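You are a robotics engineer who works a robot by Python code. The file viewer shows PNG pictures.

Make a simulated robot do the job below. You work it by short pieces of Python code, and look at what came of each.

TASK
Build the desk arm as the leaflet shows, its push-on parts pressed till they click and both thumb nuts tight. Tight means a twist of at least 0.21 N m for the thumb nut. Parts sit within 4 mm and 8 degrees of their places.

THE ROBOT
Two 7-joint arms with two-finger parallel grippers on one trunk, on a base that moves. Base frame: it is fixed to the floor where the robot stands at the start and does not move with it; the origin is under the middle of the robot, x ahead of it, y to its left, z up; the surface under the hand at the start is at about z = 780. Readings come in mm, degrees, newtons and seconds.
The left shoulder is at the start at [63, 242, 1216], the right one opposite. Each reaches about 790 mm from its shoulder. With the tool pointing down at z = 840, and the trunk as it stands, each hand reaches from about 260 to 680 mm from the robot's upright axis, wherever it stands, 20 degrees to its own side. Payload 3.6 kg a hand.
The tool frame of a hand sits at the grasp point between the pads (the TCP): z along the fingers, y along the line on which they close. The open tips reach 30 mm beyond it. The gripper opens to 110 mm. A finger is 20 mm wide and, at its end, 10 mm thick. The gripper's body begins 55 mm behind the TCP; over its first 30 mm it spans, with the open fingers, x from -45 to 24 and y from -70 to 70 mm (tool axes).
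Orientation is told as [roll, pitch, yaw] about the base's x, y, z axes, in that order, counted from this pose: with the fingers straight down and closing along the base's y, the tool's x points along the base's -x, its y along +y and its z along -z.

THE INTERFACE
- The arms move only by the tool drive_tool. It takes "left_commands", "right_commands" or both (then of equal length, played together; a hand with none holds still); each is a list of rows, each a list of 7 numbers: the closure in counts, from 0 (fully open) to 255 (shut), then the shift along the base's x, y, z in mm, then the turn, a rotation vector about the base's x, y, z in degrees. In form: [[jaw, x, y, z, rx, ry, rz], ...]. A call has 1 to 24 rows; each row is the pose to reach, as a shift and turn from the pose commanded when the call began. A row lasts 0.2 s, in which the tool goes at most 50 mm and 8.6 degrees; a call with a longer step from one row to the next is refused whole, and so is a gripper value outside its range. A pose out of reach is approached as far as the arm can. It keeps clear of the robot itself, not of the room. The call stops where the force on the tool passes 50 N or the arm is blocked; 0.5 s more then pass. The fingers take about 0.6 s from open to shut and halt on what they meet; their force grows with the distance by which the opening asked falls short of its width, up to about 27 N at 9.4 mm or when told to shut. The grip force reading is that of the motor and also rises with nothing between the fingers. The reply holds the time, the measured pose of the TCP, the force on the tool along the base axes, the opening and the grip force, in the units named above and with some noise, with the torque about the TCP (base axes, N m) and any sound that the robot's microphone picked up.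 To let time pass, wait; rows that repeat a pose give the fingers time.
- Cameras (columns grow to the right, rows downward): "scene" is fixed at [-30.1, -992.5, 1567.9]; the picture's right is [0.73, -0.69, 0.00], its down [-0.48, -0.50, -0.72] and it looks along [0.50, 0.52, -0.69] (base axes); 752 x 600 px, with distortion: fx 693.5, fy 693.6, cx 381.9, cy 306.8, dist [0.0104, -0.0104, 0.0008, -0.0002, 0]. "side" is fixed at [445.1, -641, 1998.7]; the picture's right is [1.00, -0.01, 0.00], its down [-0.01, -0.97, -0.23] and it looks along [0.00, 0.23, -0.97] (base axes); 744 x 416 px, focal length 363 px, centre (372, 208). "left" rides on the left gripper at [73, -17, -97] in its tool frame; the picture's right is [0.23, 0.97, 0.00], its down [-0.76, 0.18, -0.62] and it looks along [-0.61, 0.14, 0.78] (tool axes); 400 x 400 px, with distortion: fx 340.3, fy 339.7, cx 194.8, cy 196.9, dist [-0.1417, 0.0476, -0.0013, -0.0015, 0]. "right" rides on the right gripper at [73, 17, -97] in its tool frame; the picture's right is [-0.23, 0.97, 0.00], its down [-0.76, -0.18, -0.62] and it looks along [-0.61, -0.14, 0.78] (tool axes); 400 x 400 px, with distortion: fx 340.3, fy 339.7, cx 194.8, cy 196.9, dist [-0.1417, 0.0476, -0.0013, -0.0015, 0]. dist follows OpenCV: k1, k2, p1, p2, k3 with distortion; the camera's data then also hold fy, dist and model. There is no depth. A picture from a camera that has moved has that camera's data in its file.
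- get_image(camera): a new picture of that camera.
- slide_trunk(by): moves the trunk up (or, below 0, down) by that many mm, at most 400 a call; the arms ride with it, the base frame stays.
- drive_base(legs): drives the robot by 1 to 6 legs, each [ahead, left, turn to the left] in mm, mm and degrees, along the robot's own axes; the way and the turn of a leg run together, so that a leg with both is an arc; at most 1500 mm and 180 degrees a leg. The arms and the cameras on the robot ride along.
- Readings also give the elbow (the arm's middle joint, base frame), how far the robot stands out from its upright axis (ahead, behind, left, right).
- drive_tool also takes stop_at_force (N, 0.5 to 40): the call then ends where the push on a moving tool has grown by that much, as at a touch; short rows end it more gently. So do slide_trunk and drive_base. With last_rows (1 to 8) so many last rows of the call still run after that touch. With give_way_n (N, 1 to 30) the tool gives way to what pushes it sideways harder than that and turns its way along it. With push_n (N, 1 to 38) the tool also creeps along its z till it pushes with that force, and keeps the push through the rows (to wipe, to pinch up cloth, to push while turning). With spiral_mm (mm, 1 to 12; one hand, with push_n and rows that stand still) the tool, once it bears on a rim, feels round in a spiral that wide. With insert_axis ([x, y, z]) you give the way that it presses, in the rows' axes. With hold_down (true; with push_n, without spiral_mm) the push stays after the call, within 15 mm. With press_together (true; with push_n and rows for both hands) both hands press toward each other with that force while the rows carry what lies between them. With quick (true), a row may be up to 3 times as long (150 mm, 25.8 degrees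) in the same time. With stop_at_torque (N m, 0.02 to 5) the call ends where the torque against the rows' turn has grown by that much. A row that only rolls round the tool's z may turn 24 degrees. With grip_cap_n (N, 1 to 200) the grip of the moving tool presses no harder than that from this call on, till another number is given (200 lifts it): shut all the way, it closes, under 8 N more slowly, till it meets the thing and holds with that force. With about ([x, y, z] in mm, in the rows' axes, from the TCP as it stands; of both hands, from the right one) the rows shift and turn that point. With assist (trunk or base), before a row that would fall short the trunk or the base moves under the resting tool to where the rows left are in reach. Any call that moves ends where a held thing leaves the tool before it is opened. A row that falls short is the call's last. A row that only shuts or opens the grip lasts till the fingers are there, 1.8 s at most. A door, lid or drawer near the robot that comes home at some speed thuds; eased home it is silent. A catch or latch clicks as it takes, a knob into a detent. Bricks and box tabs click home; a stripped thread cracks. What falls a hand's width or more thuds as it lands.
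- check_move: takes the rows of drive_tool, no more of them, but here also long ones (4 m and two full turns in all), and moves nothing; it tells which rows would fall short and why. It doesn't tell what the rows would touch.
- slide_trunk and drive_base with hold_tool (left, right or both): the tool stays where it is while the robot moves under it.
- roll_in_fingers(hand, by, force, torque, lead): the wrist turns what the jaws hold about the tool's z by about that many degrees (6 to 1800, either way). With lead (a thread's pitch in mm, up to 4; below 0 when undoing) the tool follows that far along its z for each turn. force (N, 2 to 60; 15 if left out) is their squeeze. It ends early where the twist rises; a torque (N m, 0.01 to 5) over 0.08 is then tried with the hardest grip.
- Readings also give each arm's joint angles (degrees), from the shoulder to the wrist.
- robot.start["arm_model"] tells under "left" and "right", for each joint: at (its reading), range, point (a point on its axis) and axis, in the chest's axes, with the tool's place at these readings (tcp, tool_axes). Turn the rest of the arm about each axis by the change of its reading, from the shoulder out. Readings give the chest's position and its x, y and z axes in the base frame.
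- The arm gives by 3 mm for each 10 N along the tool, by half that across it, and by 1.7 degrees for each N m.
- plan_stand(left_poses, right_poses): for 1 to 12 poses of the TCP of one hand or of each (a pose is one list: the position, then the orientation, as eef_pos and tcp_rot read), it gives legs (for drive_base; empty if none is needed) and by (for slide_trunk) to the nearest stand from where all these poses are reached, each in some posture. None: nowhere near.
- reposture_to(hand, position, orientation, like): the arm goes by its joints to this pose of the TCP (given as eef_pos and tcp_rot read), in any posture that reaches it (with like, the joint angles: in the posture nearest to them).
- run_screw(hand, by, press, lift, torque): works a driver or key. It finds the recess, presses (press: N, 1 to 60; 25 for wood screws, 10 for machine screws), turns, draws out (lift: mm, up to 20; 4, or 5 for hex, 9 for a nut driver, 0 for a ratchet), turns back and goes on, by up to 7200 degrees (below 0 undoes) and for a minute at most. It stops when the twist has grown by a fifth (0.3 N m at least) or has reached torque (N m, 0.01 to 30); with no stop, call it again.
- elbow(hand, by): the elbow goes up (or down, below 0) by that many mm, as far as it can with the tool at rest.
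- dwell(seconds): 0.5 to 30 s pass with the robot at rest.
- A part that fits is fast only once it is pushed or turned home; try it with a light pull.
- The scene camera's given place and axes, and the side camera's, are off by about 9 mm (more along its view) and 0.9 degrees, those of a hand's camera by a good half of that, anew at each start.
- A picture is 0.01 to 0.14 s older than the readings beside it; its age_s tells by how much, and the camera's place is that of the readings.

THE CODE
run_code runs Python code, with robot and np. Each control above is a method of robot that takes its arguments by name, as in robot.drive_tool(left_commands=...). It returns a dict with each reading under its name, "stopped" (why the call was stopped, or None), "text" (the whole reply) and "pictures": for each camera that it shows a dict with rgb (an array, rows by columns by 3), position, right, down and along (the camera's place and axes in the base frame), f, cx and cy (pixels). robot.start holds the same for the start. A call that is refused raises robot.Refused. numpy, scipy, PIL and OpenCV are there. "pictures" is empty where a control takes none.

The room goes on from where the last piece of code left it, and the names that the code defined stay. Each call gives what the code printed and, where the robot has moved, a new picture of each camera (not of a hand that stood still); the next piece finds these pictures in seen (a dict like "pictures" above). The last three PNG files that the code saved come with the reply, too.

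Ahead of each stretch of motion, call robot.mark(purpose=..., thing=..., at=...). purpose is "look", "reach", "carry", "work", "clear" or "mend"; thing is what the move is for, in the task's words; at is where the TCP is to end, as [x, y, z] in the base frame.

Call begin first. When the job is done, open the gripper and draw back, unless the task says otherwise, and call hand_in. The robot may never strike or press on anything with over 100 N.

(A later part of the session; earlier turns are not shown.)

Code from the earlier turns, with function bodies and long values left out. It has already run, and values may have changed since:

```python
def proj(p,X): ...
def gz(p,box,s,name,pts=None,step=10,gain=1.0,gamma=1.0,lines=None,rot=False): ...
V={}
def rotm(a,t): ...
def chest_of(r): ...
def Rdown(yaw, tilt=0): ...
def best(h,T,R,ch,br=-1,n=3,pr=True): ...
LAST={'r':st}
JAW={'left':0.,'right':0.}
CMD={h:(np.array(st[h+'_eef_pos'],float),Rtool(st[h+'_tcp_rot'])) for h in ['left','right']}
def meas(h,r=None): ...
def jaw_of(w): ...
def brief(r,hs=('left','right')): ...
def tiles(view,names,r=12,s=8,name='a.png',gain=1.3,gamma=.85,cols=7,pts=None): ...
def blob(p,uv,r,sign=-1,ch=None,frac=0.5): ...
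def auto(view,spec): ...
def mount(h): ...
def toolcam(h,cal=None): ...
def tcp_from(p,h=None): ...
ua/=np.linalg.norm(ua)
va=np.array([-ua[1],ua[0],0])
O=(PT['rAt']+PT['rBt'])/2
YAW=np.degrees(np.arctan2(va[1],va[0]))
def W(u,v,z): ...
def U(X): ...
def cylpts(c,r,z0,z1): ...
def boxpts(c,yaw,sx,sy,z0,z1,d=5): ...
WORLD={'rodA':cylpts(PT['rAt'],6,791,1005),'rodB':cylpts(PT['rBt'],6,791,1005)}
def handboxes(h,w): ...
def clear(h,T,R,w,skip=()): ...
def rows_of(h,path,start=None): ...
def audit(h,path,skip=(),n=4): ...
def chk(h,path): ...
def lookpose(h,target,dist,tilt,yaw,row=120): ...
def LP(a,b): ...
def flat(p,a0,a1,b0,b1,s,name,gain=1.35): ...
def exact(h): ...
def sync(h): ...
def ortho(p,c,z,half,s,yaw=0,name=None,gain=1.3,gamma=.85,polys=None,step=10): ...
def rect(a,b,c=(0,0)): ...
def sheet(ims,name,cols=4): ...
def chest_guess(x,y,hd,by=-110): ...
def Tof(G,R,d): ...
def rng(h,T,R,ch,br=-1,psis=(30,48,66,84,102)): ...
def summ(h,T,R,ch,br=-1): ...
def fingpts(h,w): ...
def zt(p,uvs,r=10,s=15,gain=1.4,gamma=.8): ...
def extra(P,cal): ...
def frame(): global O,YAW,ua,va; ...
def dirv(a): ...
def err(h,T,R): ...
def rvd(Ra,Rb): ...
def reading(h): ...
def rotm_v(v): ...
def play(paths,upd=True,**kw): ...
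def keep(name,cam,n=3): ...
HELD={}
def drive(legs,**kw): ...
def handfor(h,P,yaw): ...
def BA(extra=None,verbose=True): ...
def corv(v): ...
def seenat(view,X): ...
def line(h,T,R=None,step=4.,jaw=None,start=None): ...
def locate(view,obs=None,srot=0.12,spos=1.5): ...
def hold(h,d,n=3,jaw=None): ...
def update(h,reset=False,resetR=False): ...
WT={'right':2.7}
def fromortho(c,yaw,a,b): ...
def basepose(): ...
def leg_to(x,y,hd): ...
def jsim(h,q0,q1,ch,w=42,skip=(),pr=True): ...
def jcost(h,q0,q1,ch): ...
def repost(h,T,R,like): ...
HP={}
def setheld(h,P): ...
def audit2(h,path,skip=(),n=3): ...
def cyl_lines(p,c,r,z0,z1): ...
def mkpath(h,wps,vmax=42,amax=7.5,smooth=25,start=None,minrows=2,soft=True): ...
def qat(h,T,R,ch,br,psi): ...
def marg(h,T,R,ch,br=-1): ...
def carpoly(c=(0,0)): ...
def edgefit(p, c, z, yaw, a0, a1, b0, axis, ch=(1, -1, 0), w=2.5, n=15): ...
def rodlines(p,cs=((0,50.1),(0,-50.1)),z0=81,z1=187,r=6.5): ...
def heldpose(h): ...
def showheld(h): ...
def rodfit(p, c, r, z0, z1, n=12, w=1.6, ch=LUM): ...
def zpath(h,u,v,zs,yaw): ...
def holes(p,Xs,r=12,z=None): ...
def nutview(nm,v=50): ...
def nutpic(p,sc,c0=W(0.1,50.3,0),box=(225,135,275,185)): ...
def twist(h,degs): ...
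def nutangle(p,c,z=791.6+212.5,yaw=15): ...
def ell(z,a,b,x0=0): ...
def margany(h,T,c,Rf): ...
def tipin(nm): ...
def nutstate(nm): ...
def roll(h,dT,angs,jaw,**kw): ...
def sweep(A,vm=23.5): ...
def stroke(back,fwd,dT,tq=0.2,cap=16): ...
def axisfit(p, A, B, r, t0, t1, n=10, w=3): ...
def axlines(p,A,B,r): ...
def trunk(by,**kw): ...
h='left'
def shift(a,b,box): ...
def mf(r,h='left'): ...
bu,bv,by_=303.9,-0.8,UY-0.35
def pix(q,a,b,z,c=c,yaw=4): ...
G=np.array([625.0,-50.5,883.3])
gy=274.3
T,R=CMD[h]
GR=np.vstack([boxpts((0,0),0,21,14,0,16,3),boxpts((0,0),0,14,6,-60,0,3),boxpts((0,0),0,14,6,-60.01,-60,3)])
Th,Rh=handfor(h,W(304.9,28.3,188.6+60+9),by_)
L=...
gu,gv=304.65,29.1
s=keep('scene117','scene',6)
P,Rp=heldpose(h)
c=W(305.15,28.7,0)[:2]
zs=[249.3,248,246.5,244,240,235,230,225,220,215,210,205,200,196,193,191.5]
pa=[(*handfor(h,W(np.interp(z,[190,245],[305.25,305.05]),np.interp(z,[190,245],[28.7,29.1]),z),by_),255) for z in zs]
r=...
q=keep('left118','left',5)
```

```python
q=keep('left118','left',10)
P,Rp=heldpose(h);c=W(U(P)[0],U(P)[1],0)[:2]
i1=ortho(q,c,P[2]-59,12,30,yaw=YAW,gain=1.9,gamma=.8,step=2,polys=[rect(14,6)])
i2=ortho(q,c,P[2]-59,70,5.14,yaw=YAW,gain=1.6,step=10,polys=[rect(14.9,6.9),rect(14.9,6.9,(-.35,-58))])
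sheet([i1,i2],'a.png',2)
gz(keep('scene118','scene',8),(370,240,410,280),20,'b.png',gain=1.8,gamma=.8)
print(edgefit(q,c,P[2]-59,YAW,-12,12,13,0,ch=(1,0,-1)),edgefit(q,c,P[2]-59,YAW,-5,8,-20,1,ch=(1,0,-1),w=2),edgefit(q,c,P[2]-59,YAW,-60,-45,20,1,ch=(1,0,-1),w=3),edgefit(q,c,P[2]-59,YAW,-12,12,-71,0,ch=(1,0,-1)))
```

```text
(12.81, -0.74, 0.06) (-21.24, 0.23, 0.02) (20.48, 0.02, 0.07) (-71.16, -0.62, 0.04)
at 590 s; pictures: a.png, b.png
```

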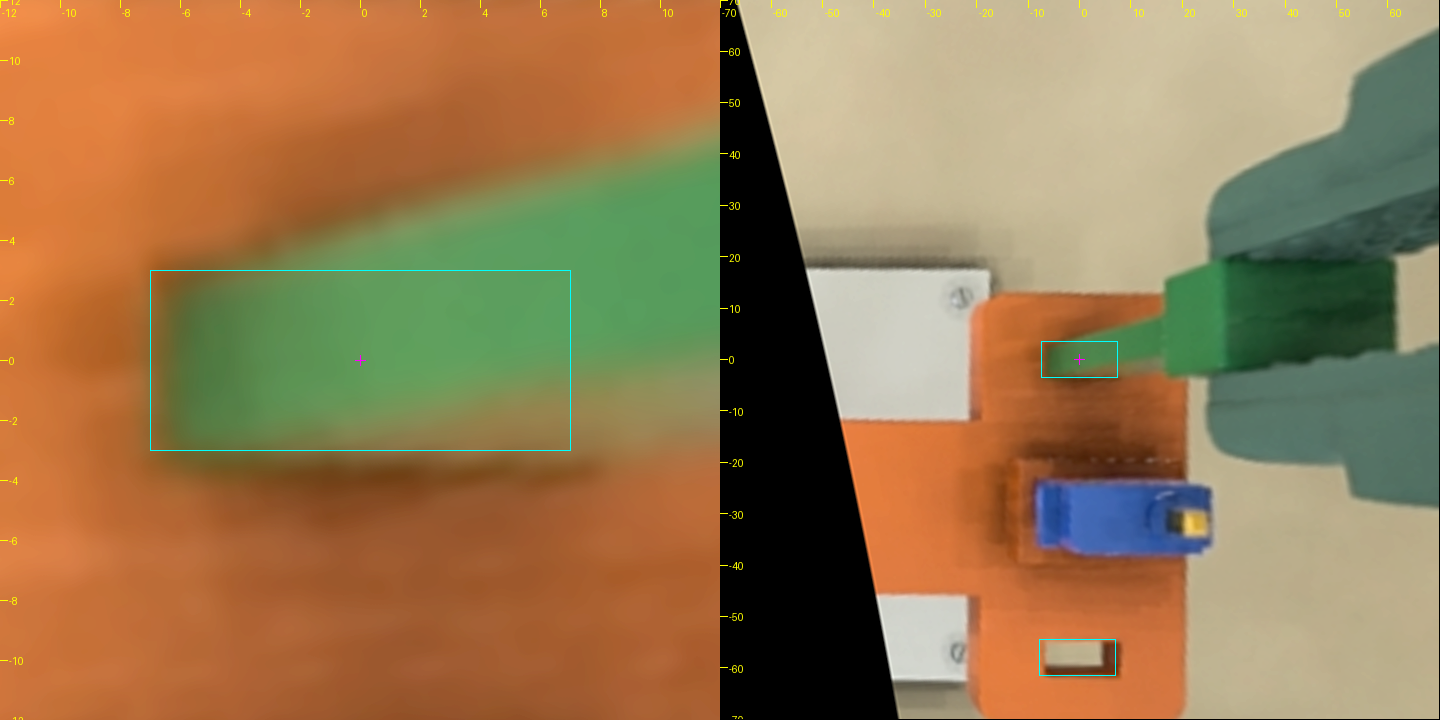

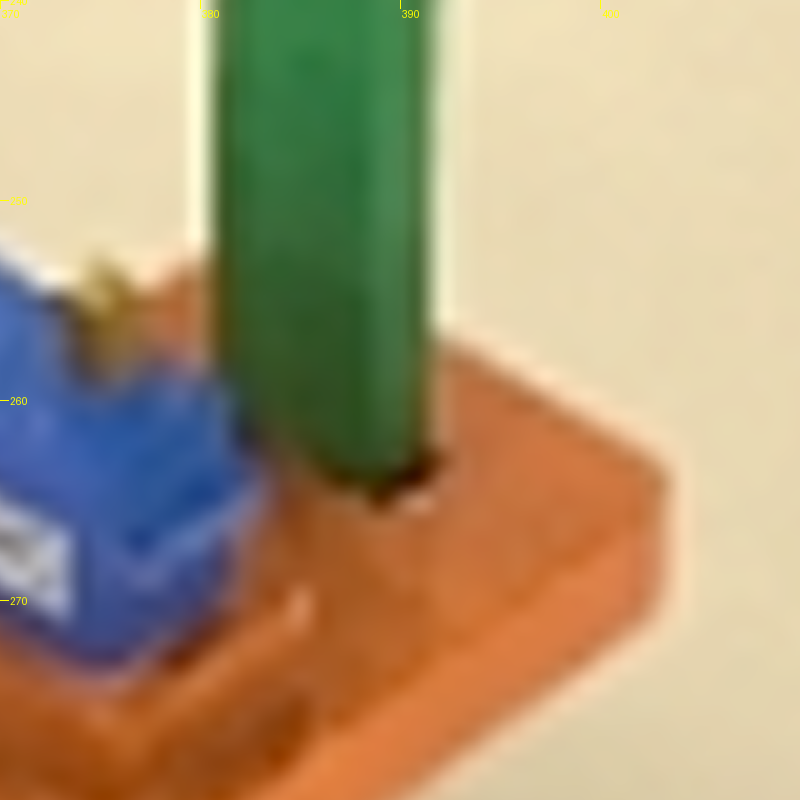

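```python
u0,v0,z0=U(heldpose(h)[0]);gu,gv=u0+0.5,v0+0.45
pa=zpath(h,gu,gv,[z0+0.6,z0-0.6,z0-1.8,z0-3.2,z0-5],by_)
robot.mark(purpose='carry',thing='green finger',at=handfor(h,W(gu,gv,188.6),by_)[0].round(1).tolist())
zs=[238,233,228,223,218,213,208,203,198,194,191.5]
pa+=[(*handfor(h,W(np.interp(z,[190,245],[u0+0.95,gu]),np.interp(z,[190,245],[v0-0.1,gv]),z),by_),255) for z in zs]
r=play({h:pa},stop_at_force=3.5,upd=False);showheld(h)
if not r['stopped']:
    robot.mark(purpose='work',thing='green finger',at=handfor(h,W(gu,gv,188.6),by_)[0].round(1).tolist())
    r=play({h:zpath(h,u0+0.95,v0-0.1,[190.2,189,188,187,186.4,186.4,186.4],by_)},upd=False)
q=keep('left119','left',5)
gz(keep('scene119','scene',4),(300,210,430,340),8,'b.png',gain=1.6,gamma=.8)
```

```text
left pos [459.0, -493.5, 1023.6] rot [0.0, -0.2, -86.4] F [1.4, 0.0, 0.0] Tq [0.01, -0.01, 0.03] w 13.1 g 26.7 
   q [114.2, 15.3, -95.3, 100.7, 135.7, -104.1, 64.2] elb [569.2, -227.0, 1228.8]
   t 593.1 stopped None chest [138.6, -296.3, 1158.5] {"left joints allow a turn about the tool's z of": [270.0, -150.0]}
held at [304.62  28.42 191.5 ] yaw err -0.35 tilt(u,v) deg [0. 0.]
left pos [459.5, -495.0, 1017.7] rot [0.1, -0.1, -86.4] F [0.9, -0.2, 3.3] Tq [0.02, -0.05, -0.02] w 13.1 g 26.8 
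   q [113.5, 15.3, -95.5, 100.9, 134.8, -103.6, 64.2] elb [568.1, -226.1, 1223.9]
   t 594.5 stopped None chest [138.4, -296.2, 1158.5] {'left_mean force': [0.57, -0.09, 3.69], 'right_mean force': [0.3, -0.14, -0.07], "left joints allow a turn about the tool's z of": [270.0, -150.0]}
at 595 s; pictures: scene, left, side, b.png
```

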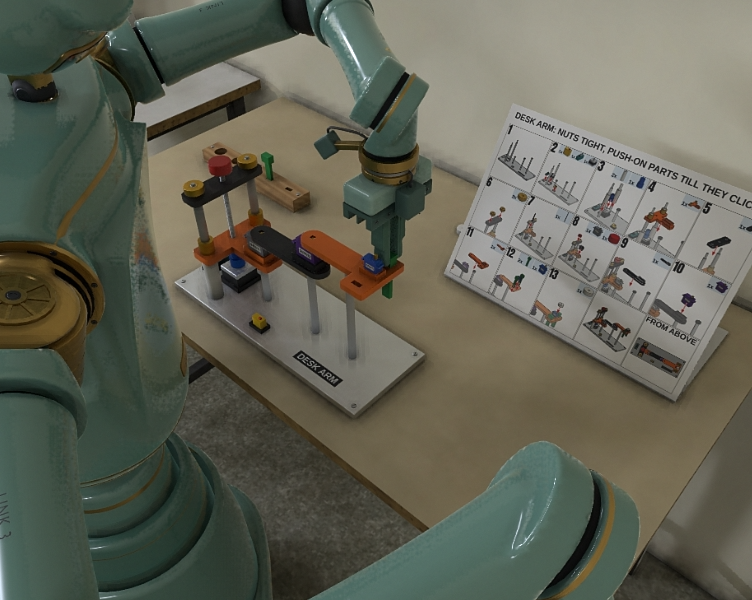

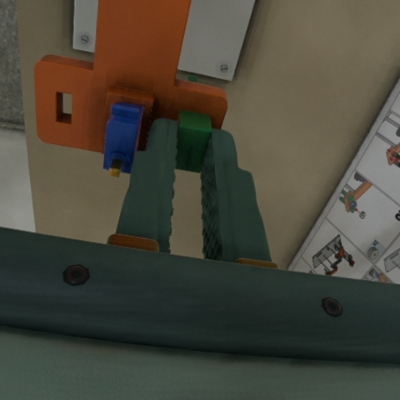

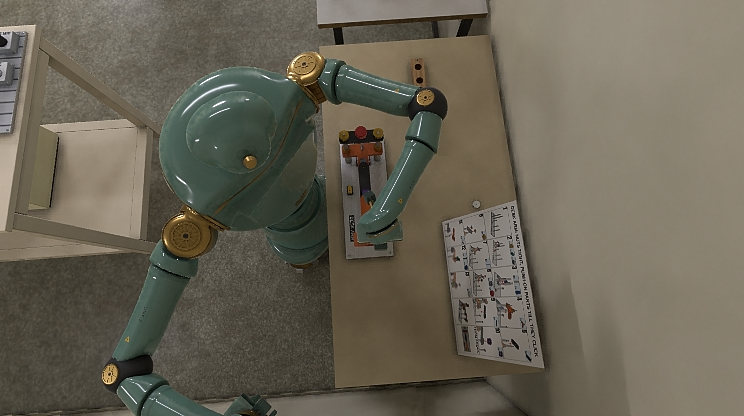

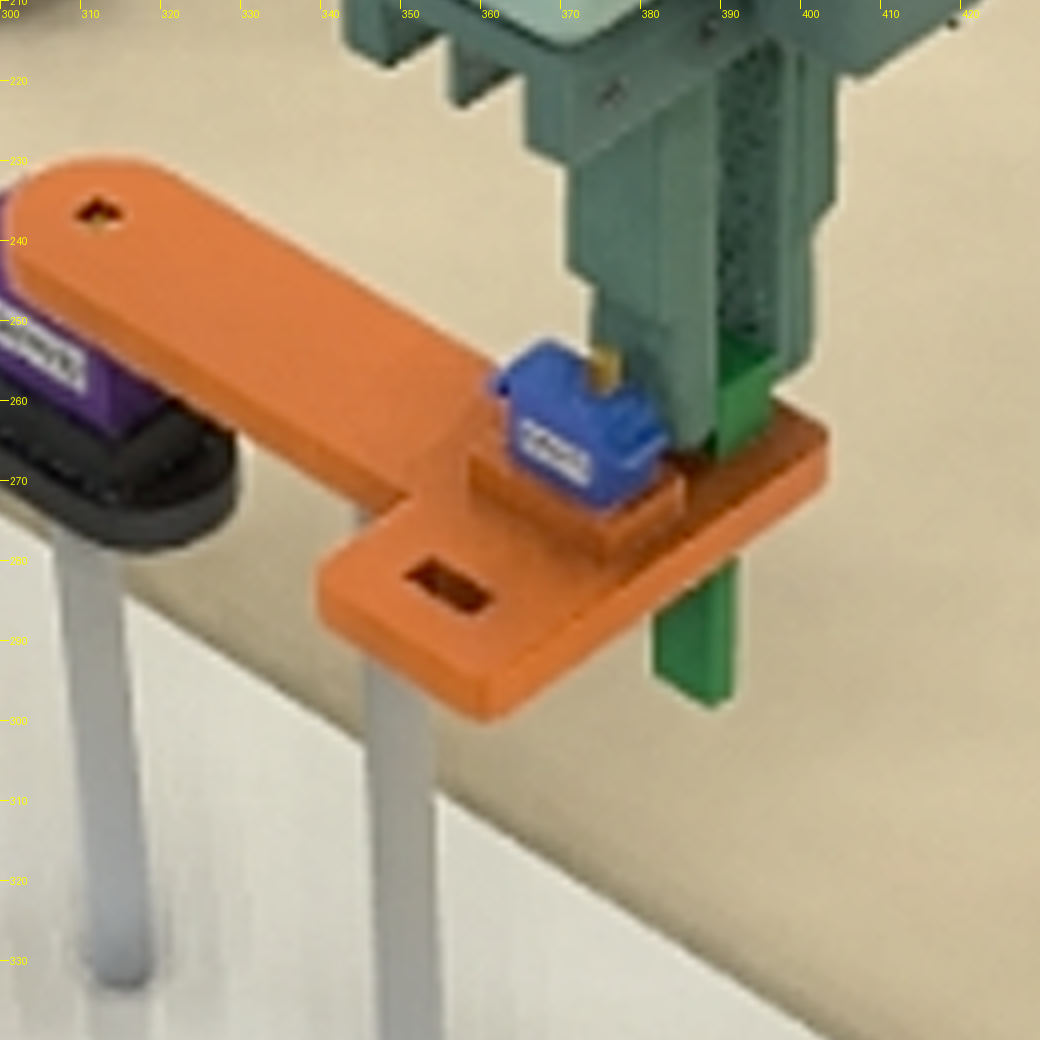

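```python
T,R=CMD[h]
r=play({h:[(T+[0,0,-d],R,255) for d in(1,2,2.7,2.7,2.7)]},upd=False)
```

```text
left pos [458.4, -494.6, 1015.6] rot [-0.1, 0.0, -86.3] F [1.6, -2.0, 4.8] Tq [0.03, 0.06, -0.04] w 13.1 g 27.1 
   q [113.1, 15.5, -95.6, 101.0, 134.4, -103.4, 64.0] elb [568.0, -225.8, 1219.4]
   t 595.6 stopped None chest [138.5, -296.5, 1158.4] {'left_mean force': [0.78, -1.96, 6.29], 'right_mean force': [-0.21, 0.32, -0.08], "left joints allow a turn about the tool's z of": [270.0, -150.0], 'heard': 'pop, pop'}
at 596 s; pictures: scene, left, side
```

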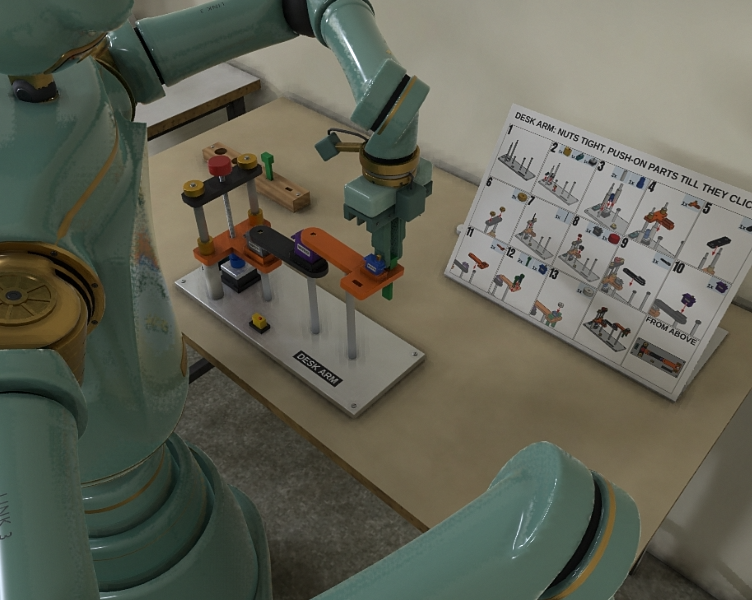

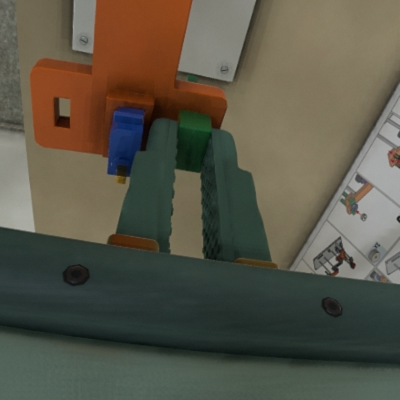

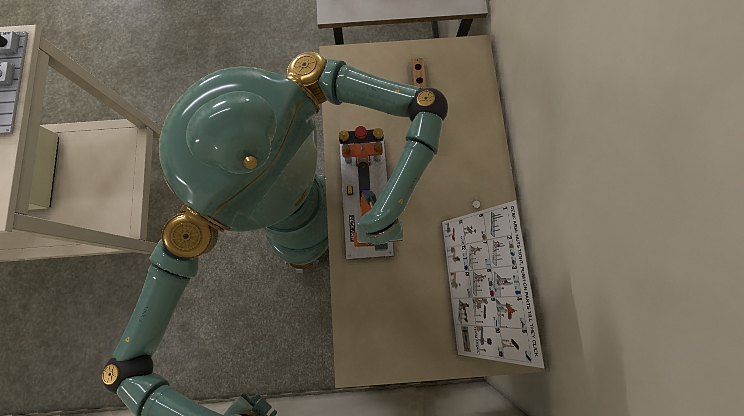

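```python
s=keep('scene120','scene',12);keep('side120','side',6);keep('left120','left',5)
gz(V['scene119'],(225,200,415,310),9,'a.png',gain=1.9,gamma=.75)
gz(s,(225,200,415,310),9,'b.png',gain=1.9,gamma=.75)
SB={'fa hub':(300,228,325,243),'purple label':(296,246,313,259),'ua pocket':(303,263,330,281),'ua hub':(250,224,270,238),'grey label':(247,240,262,252),'carr':(243,255,282,274),'bushB':(246,206,266,223),'thead':(338,276,372,301),'blue':(362,252,380,272)}
for k,x in SB.items(): print(k,shift('scene119','scene120',x))
```

```text
fa hub ([0.21, -3.06], 0.969)
purple label ([-1.44, -3.43], 0.942)
ua pocket ([-2.35, -1.34], 0.991)
ua hub ([-0.67, -0.32], 0.959)
grey label ([-0.87, -0.19], 0.986)
carr ([-0.31, 0.04], 0.992)
bushB ([-0.1, 0.15], 0.998)
thead ([0.53, -0.53], 0.979)
blue ([1.7, 0.42], 0.912)
at 596 s; pictures: a.png, b.png
```

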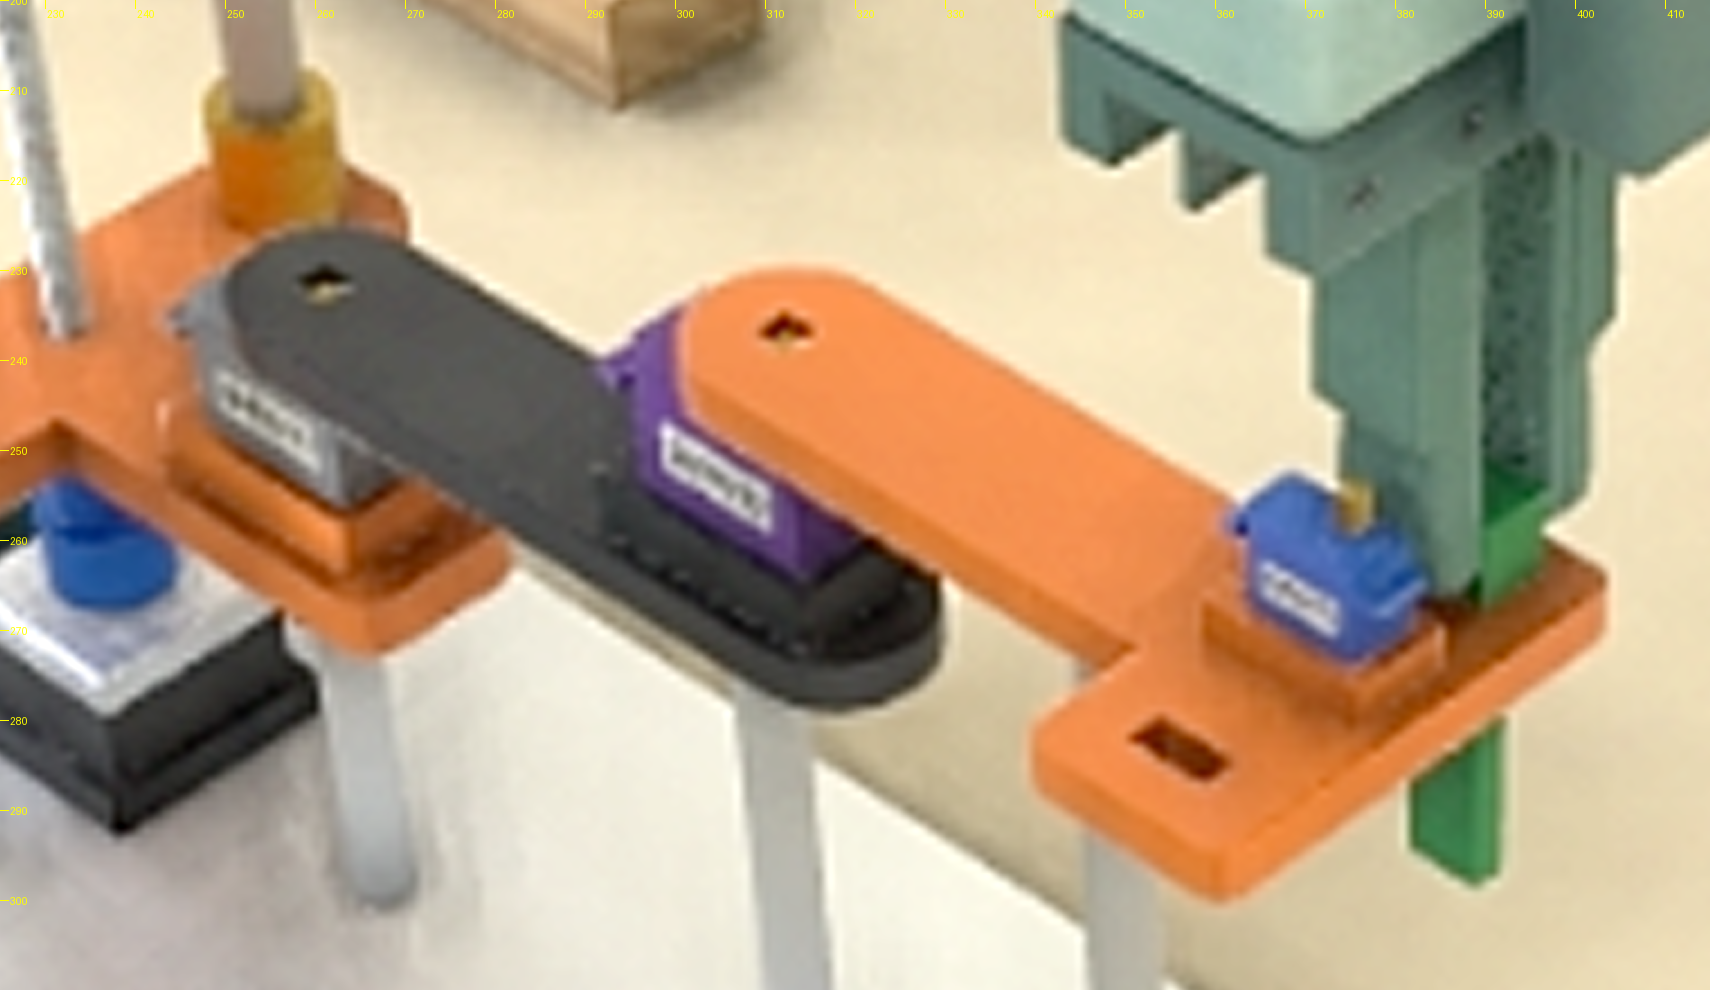

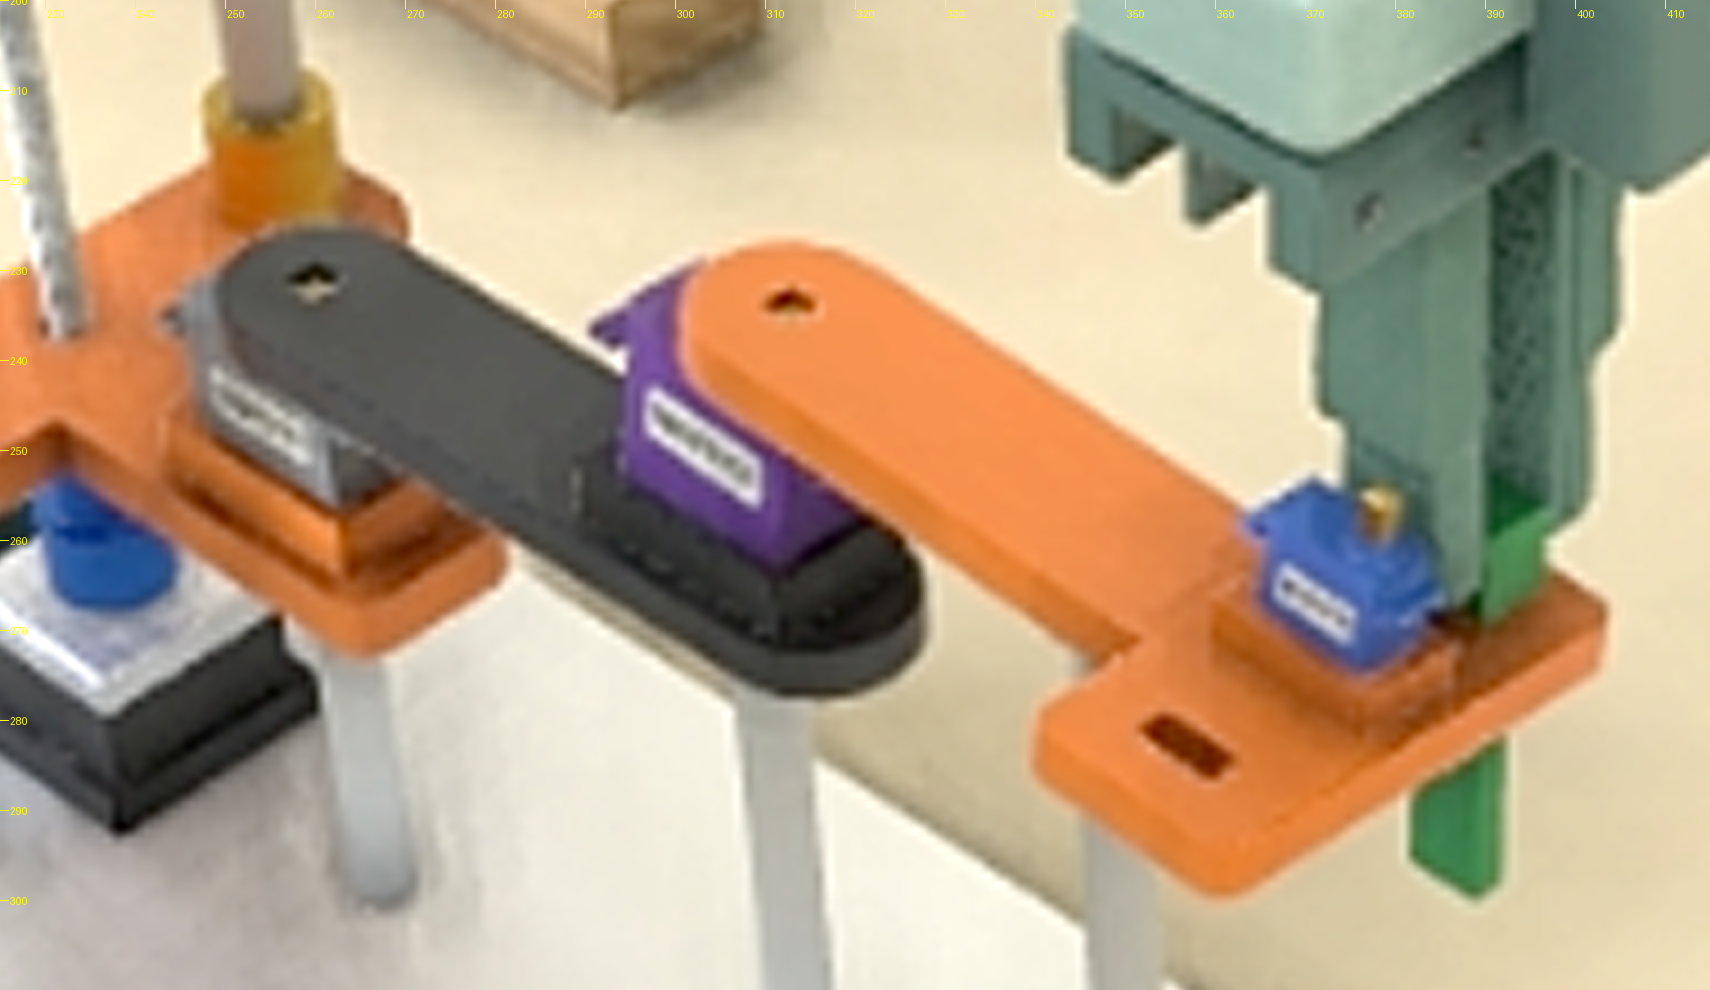

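```python
T,R=CMD[h]
robot.mark(purpose='mend',thing='forearm',at=(T+[0,0,4]).round(1).tolist())
r=play({h:[(T+[0,0,d],R,255) for d in(1.2,2.4,3.4,4.0)]},upd=False)
s=keep('scene121','scene',12)
gz(s,(225,200,415,310),9,'b.png',gain=1.9,gamma=.75)
for k,x in SB.items(): print(k,shift('scene119','scene121',x))
```

```text
left pos [460.6, -495.6, 1019.2] rot [0.0, 0.1, -86.3] F [0.1, 0.3, -0.3] Tq [0.01, 0.0, -0.01] w 13.1 g 26.6 
   q [113.6, 15.4, -95.6, 100.8, 135.0, -103.7, 64.0] elb [567.9, -227.1, 1224.0]
   t 596.7 stopped None chest [138.5, -296.2, 1158.5] {"left joints allow a turn about the tool's z of": [270.0, -150.0]}
fa hub ([-0.89, -0.24], 0.992)
purple label ([-1.36, -0.2], 0.982)
ua pocket ([-1.46, 0.56], 0.983)
ua hub ([-0.37, 0.24], 0.972)
grey label ([-0.66, 0.29], 0.981)
carr ([-0.31, 0.03], 0.992)
bushB ([-0.1, 0.18], 0.999)
thead ([0.72, 0.13], 0.993)
blue ([0.74, 0.19], 0.983)
at 597 s; pictures: scene, left, side, b.png
```

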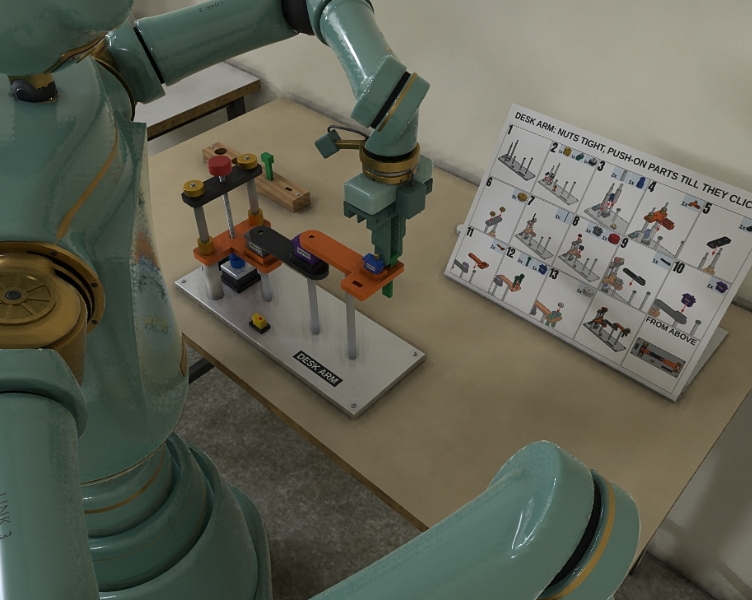

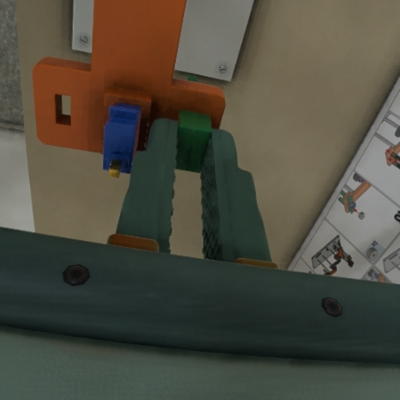

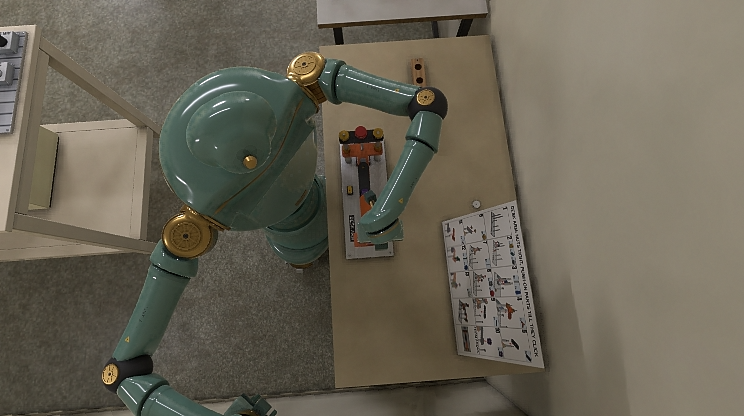

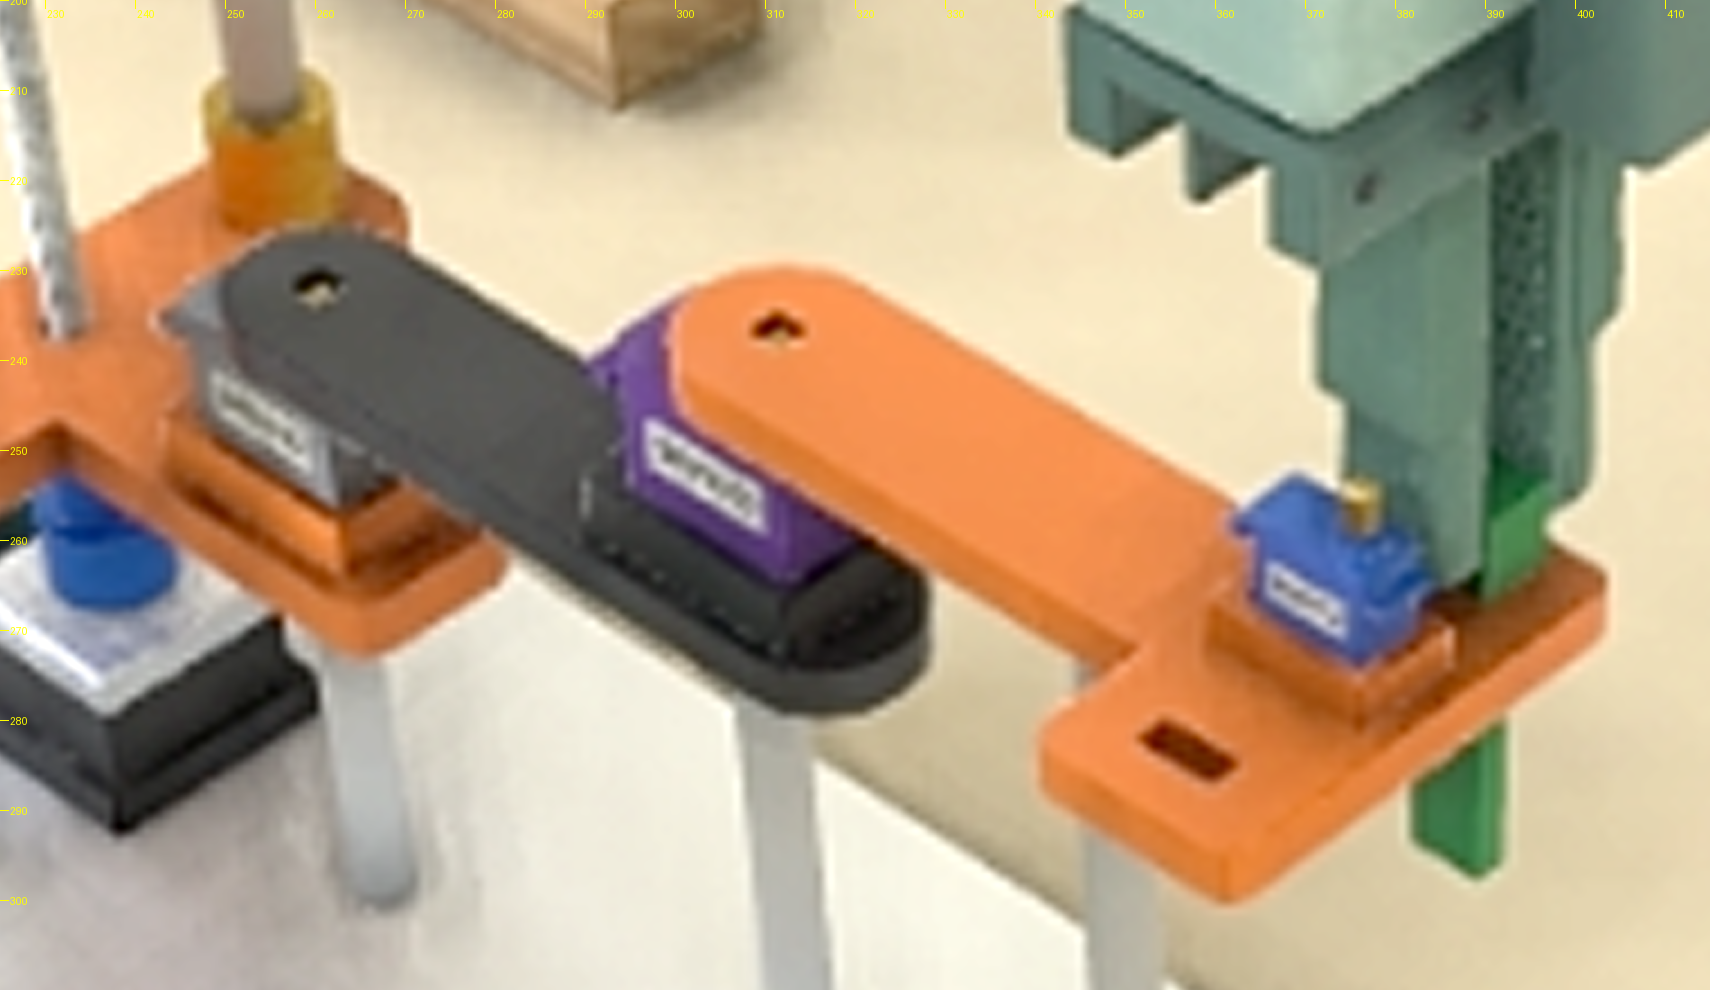

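```python
print(basepose(),U(WORLD['grey']).min(0),U(WORLD['grey']).max(0),U(WORLD['top']).min(0),U(WORLD['top']).max(0),U(WORLD['knob']).min(0),U(WORLD['knob']).max(0),U(WORLD['ua']).min(0),U(WORLD['ua']).max(0))
ch=chest_of(LAST['r'])
Tp=W(166,-1.5,189);Tg=W(46,0,148)
for t in(-10,10): print(t,Rdown(274,t)[:,2]@ua)
for by in(-60,20,80,140):
    ch2=chest_guess(88.9,-262.9,-33.6,by);print('by',by,ch2[0].round(0))
    for n,T_,R_ in[('purple',Tp,Rdown(274)),('purple hi',Tp+[0,0,45],Rdown(274)),('grey',Tg,Rdown(274,10)),('grey hi',Tg+[0,0,45],Rdown(274,10))]:
        print('  L',n,marg('left',T_,R_,ch2),summ('left',T_,R_,ch2))
for n,T_,R_ in[('purple',Tp,Rdown(274)),('purple hi',Tp+[0,0,45],Rdown(274)),('grey',Tg,Rdown(274,10)),('grey hi',Tg+[0,0,45],Rdown(274,10))]:
    rng('right',T_,R_,ch)
```

```text
(array([  84.81, -260.53]), np.float64(-33.60107678758987)) [ 42.  -10.   92.4] [ 94.   10.  138.4] [-18.  -65.  188.3] [ 18.   65.  198.3] [-16.46 -16.46 214.8 ] [ 16.46  16.46 230.8 ] [ 60.1 -17.  130.5] [226.1  17.  152.5]
-10 0.17364804376942955
10 -0.17364804376942955
by -60 [ 143. -299. 1158.]
  L purple (8, 279) psi24..108 30:m8/c110 42:m8/c110 54:m8/c110 66:m8/c110 78:m8/c101 90:m8/c84
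  L purple hi (9, 286) psi24..108 30:m8/c110 42:m9/c110 54:m9/c110 66:m9/c110 78:m9/c108 90:m9/c93
  L grey (-1, 204) none
  L grey hi (-1, 203) none
by 20 [ 121. -284. 1238.]
  L purple (14, 309) psi36..108 42:m9/c159 54:m14/c159 66:m14/c155 78:m14/c144 90:m14/c126
  L purple hi (13, 302) psi30..108 30:m4/c192 42:m12/c192 54:m13/c192 66:m13/c188 78:m13/c176 90:m13/c156
  L grey (2, 252) psi54..108 54:m2/c68 66:m2/c68 78:m2/c67 90:m2/c60
  L grey hi (-1, 236) none
by 80 [ 105. -273. 1298.]
  L purple (22, 344) psi42..108 42:m5/c159 54:m13/c159 66:m22/c156 78:m22/c148 90:m22/c132
  L purple hi (19, 330) psi36..108 42:m7/c192 54:m16/c192 66:m19/c190 78:m19/c183 90:m19/c166
  L grey (12, 299) psi54..108 54:m4/c68 66:m12/c68 78:m12/c68 90:m12/c63
  L grey hi (7, 276) psi54..108 54:m6/c107 66:m7/c107 78:m7/c107 90:m7/c103
by 140 [  88. -262. 1358.]
  L purple (32, 386) psi48..108 54:m10/c159 66:m20/c158 78:m31/c151 90:m32/c138
  L purple hi (28, 366) psi42..108 42:m4/c192 54:m12/c192 66:m22/c192 78:m28/c186 90:m28/c173
  L grey (24, 352) psi54..108 54:m4/c68 66:m15/c68 78:m24/c68 90:m24/c66
  L grey hi (18, 324) psi54..108 54:m5/c107 66:m16/c107 78:m18/c107 90:m18/c105
right [ 419. -356.  981.] psi [24] [120]
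     30 [ 145.  -18. -121.  101.  152.  -56.  154.] [ 267. -528. 1348.] m5 c158
     48 [ 132.  -12. -112.  101.  139.  -69.  170.] [ 287. -576. 1306.] m2 c158
     84 [ 106.   -6.  -92.  101.  128. -105. -167.] [ 310. -624. 1186.] m5 c147
     102 [  92.   -7.  -81.  101.  129. -126. -156.] [ 311. -620. 1119.] m16 c125
right [ 419. -356. 1026.] psi [30] [114]
     30 [ 149.  -15. -117.  100.  159.  -63.  153.] [ 249. -534. 1369.] m5 c191
     48 [ 136.  -10. -108.  100.  146.  -75.  169.] [ 273. -580. 1328.] m3 c191
     84 [ 110.   -6.  -87.  100.  135. -110. -166.] [ 307. -624. 1210.] m6 c186
     102 [  97.   -8.  -76.  100.  137. -132. -152.] [ 315. -617. 1144.] m15 c159
right [ 412. -237.  940.] psi [96] [102]
     102 [  88.  -21.  -88.   92.  115. -105. -163.] [ 327. -544. 1100.] m2 c68
right [ 412. -237.  985.] psi [] []
at 597 s; pictures: none, as the robot has not moved
```

```python
T,R=CMD[h];Tn=T+0.8*va
WORLD['green2']=GR@rotm([0,0,1],np.radians(by_)).T+W(304.8,28.8,188.6)
HELD.pop(h);HP.pop(h);WT[h]=0
pa0=[(T+0.3*va,R,jaw_of(19)),(Tn,R,jaw_of(19))]
JAW[h]=jaw_of(19)
hov=W(166,-1.8,230)
pa1=mkpath(h,[(Tn+[0,0,30]+1*va,None,19),(W(250,18,258),None,28),(W(180,0,245),Rdown(274),36),(hov,Rdown(274),36)],vmax=32,smooth=12,start=(Tn,R))
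cm=CMD[h];CMD[h]=(Tn,R);audit(h,pa1,n=6);CMD[h]=cm;JAW[h]=255
chk(h,pa0+pa1)
robot.mark(purpose='clear',thing='green finger',at=(Tn+[0,0,30]).round(1).tolist())
r=play({h:pa0},upd=False)
robot.mark(purpose='mend',thing='purple servo',at=W(166,-1.8,189).round(1).tolist())
r=play({h:pa1})
q=keep('left122','left',6)
sheet([ortho(q,W(175,0,0)[:2],O[2]+176.6,25,16,yaw=YAW,gain=2,gamma=.7,step=5,polys=[rect(40,20,(8.3,0))]),ortho(q,W(175,0,0)[:2],O[2]+188.6,25,16,yaw=YAW,gain=1.6,step=5,polys=[rect(6.6,6.6,(18.3,0))])],'a.png',2)
```

```text
left 10 rows; clearance [('green2', (1.7, 'tip-1', 0)), ('fa', (3.7, 'tip-1', 0)), ('blue', (4.7, 'tip-1', 0)), ('purple', (23.7, 'tip1', 9)), ('p3', (35.6, 'tip-1', 0)), ('ua', (47.6, 'tip1', 9))]
check: every row is in reach
left pos [461.3, -495.2, 1017.4] rot [0.0, 0.2, -86.3] F [0.5, -0.1, 0.0] Tq [-0.01, 0.0, -0.01] w 19.1 g 0.0 
   q [113.4, 15.3, -95.6, 100.5, 134.9, -103.7, 63.8] elb [567.5, -229.0, 1223.5]
   t 597.7 stopped None chest [138.5, -296.3, 1158.5] {"left joints allow a turn about the tool's z of": [270.0, -150.0]}
left pos [419.3, -355.9, 1023.6] rot [0.0, -0.1, -86.3] F [0.8, 0.3, -0.6] Tq [-0.03, 0.02, 0.0] w 35.9 g 0.2 
   q [119.5, 34.4, -95.6, 134.3, 135.9, -99.5, 76.0] elb [591.3, -126.0, 1242.5]
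   t 600.0 stopped None chest [137.8, -298.2, 1155.9] {"left joints allow a turn about the tool's z of": [290.0, -160.0]}
   innov left [0.8 1.1 1.4] [-0.03  0.04 -0.25] k 0.67
at 600 s; pictures: scene, left, side, a.png
```

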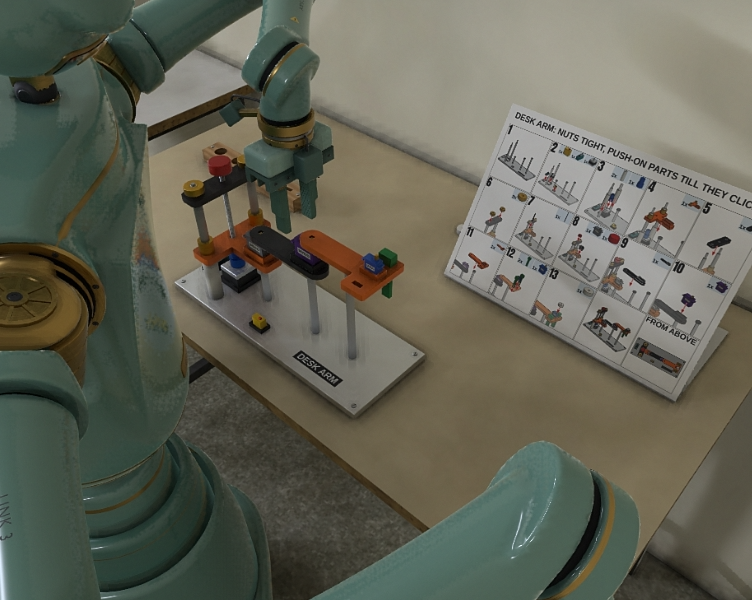

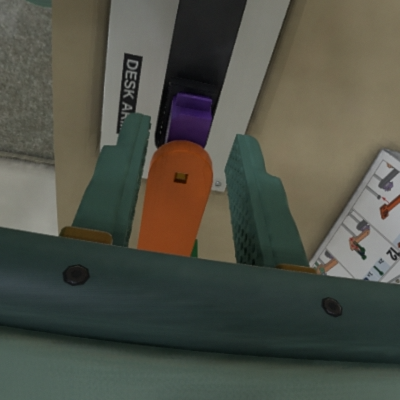

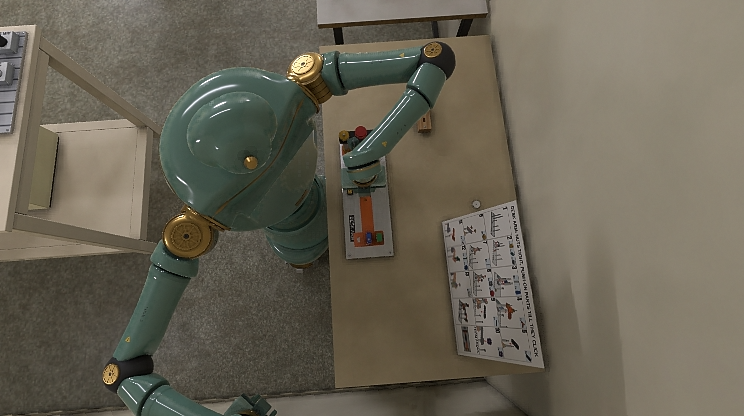

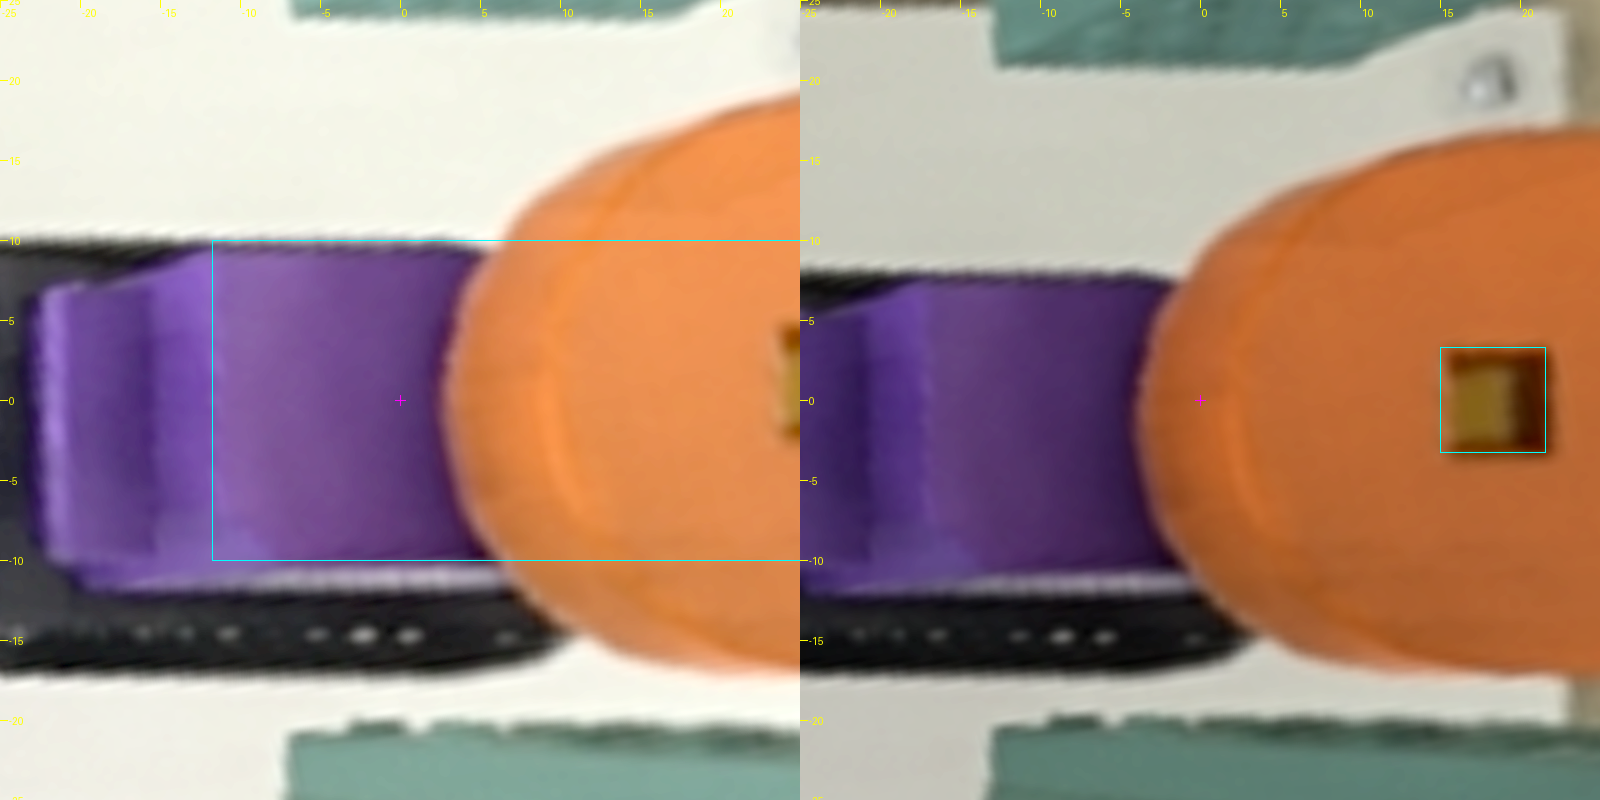

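```python
G=W(166,-0.5,189);R=Rdown(274.2)
pa=mkpath(h,[(G,R,30)],vmax=16)
pa=pa+[(G,R,255)]
audit(h,pa[:-1])
r=play({h:pa},upd=False)
s=keep('scene123','scene',10)
for k in('ua pocket','ua hub','grey label','carr','thead','blue'): print(k,shift('scene119','scene123',SB[k]))
```

```text
left 7 rows; clearance [('purple', (4.2, 'tip1', 6)), ('fa', (6.1, 'fing1', 6)), ('ua', (6.5, 'tip1', 6)), ('p2', (31.0, 'tip1', 6))]
left pos [418.9, -357.9, 980.4] rot [-0.2, 0.2, -86.2] F [0.1, -0.6, -0.1] Tq [0.0, 0.05, 0.0] w 19.0 g 27.3 
   q [113.4, 33.8, -99.1, 135.2, 126.4, -97.2, 77.1] elb [596.3, -130.3, 1212.8]
   t 601.9 stopped None chest [137.8, -298.3, 1155.9] {"left joints allow a turn about the tool's z of": [290.0, -150.0]}
ua pocket ([-1.43, 0.52], 0.985)
ua hub ([-0.31, 0.2], 0.966)
grey label ([-0.8, 0.19], 0.984)
carr ([-0.3, 0.03], 0.992)
thead ([0.58, 0.26], 0.992)
blue ([1.0, 0.59], 0.887)
at 602 s; pictures: scene, left, side
```

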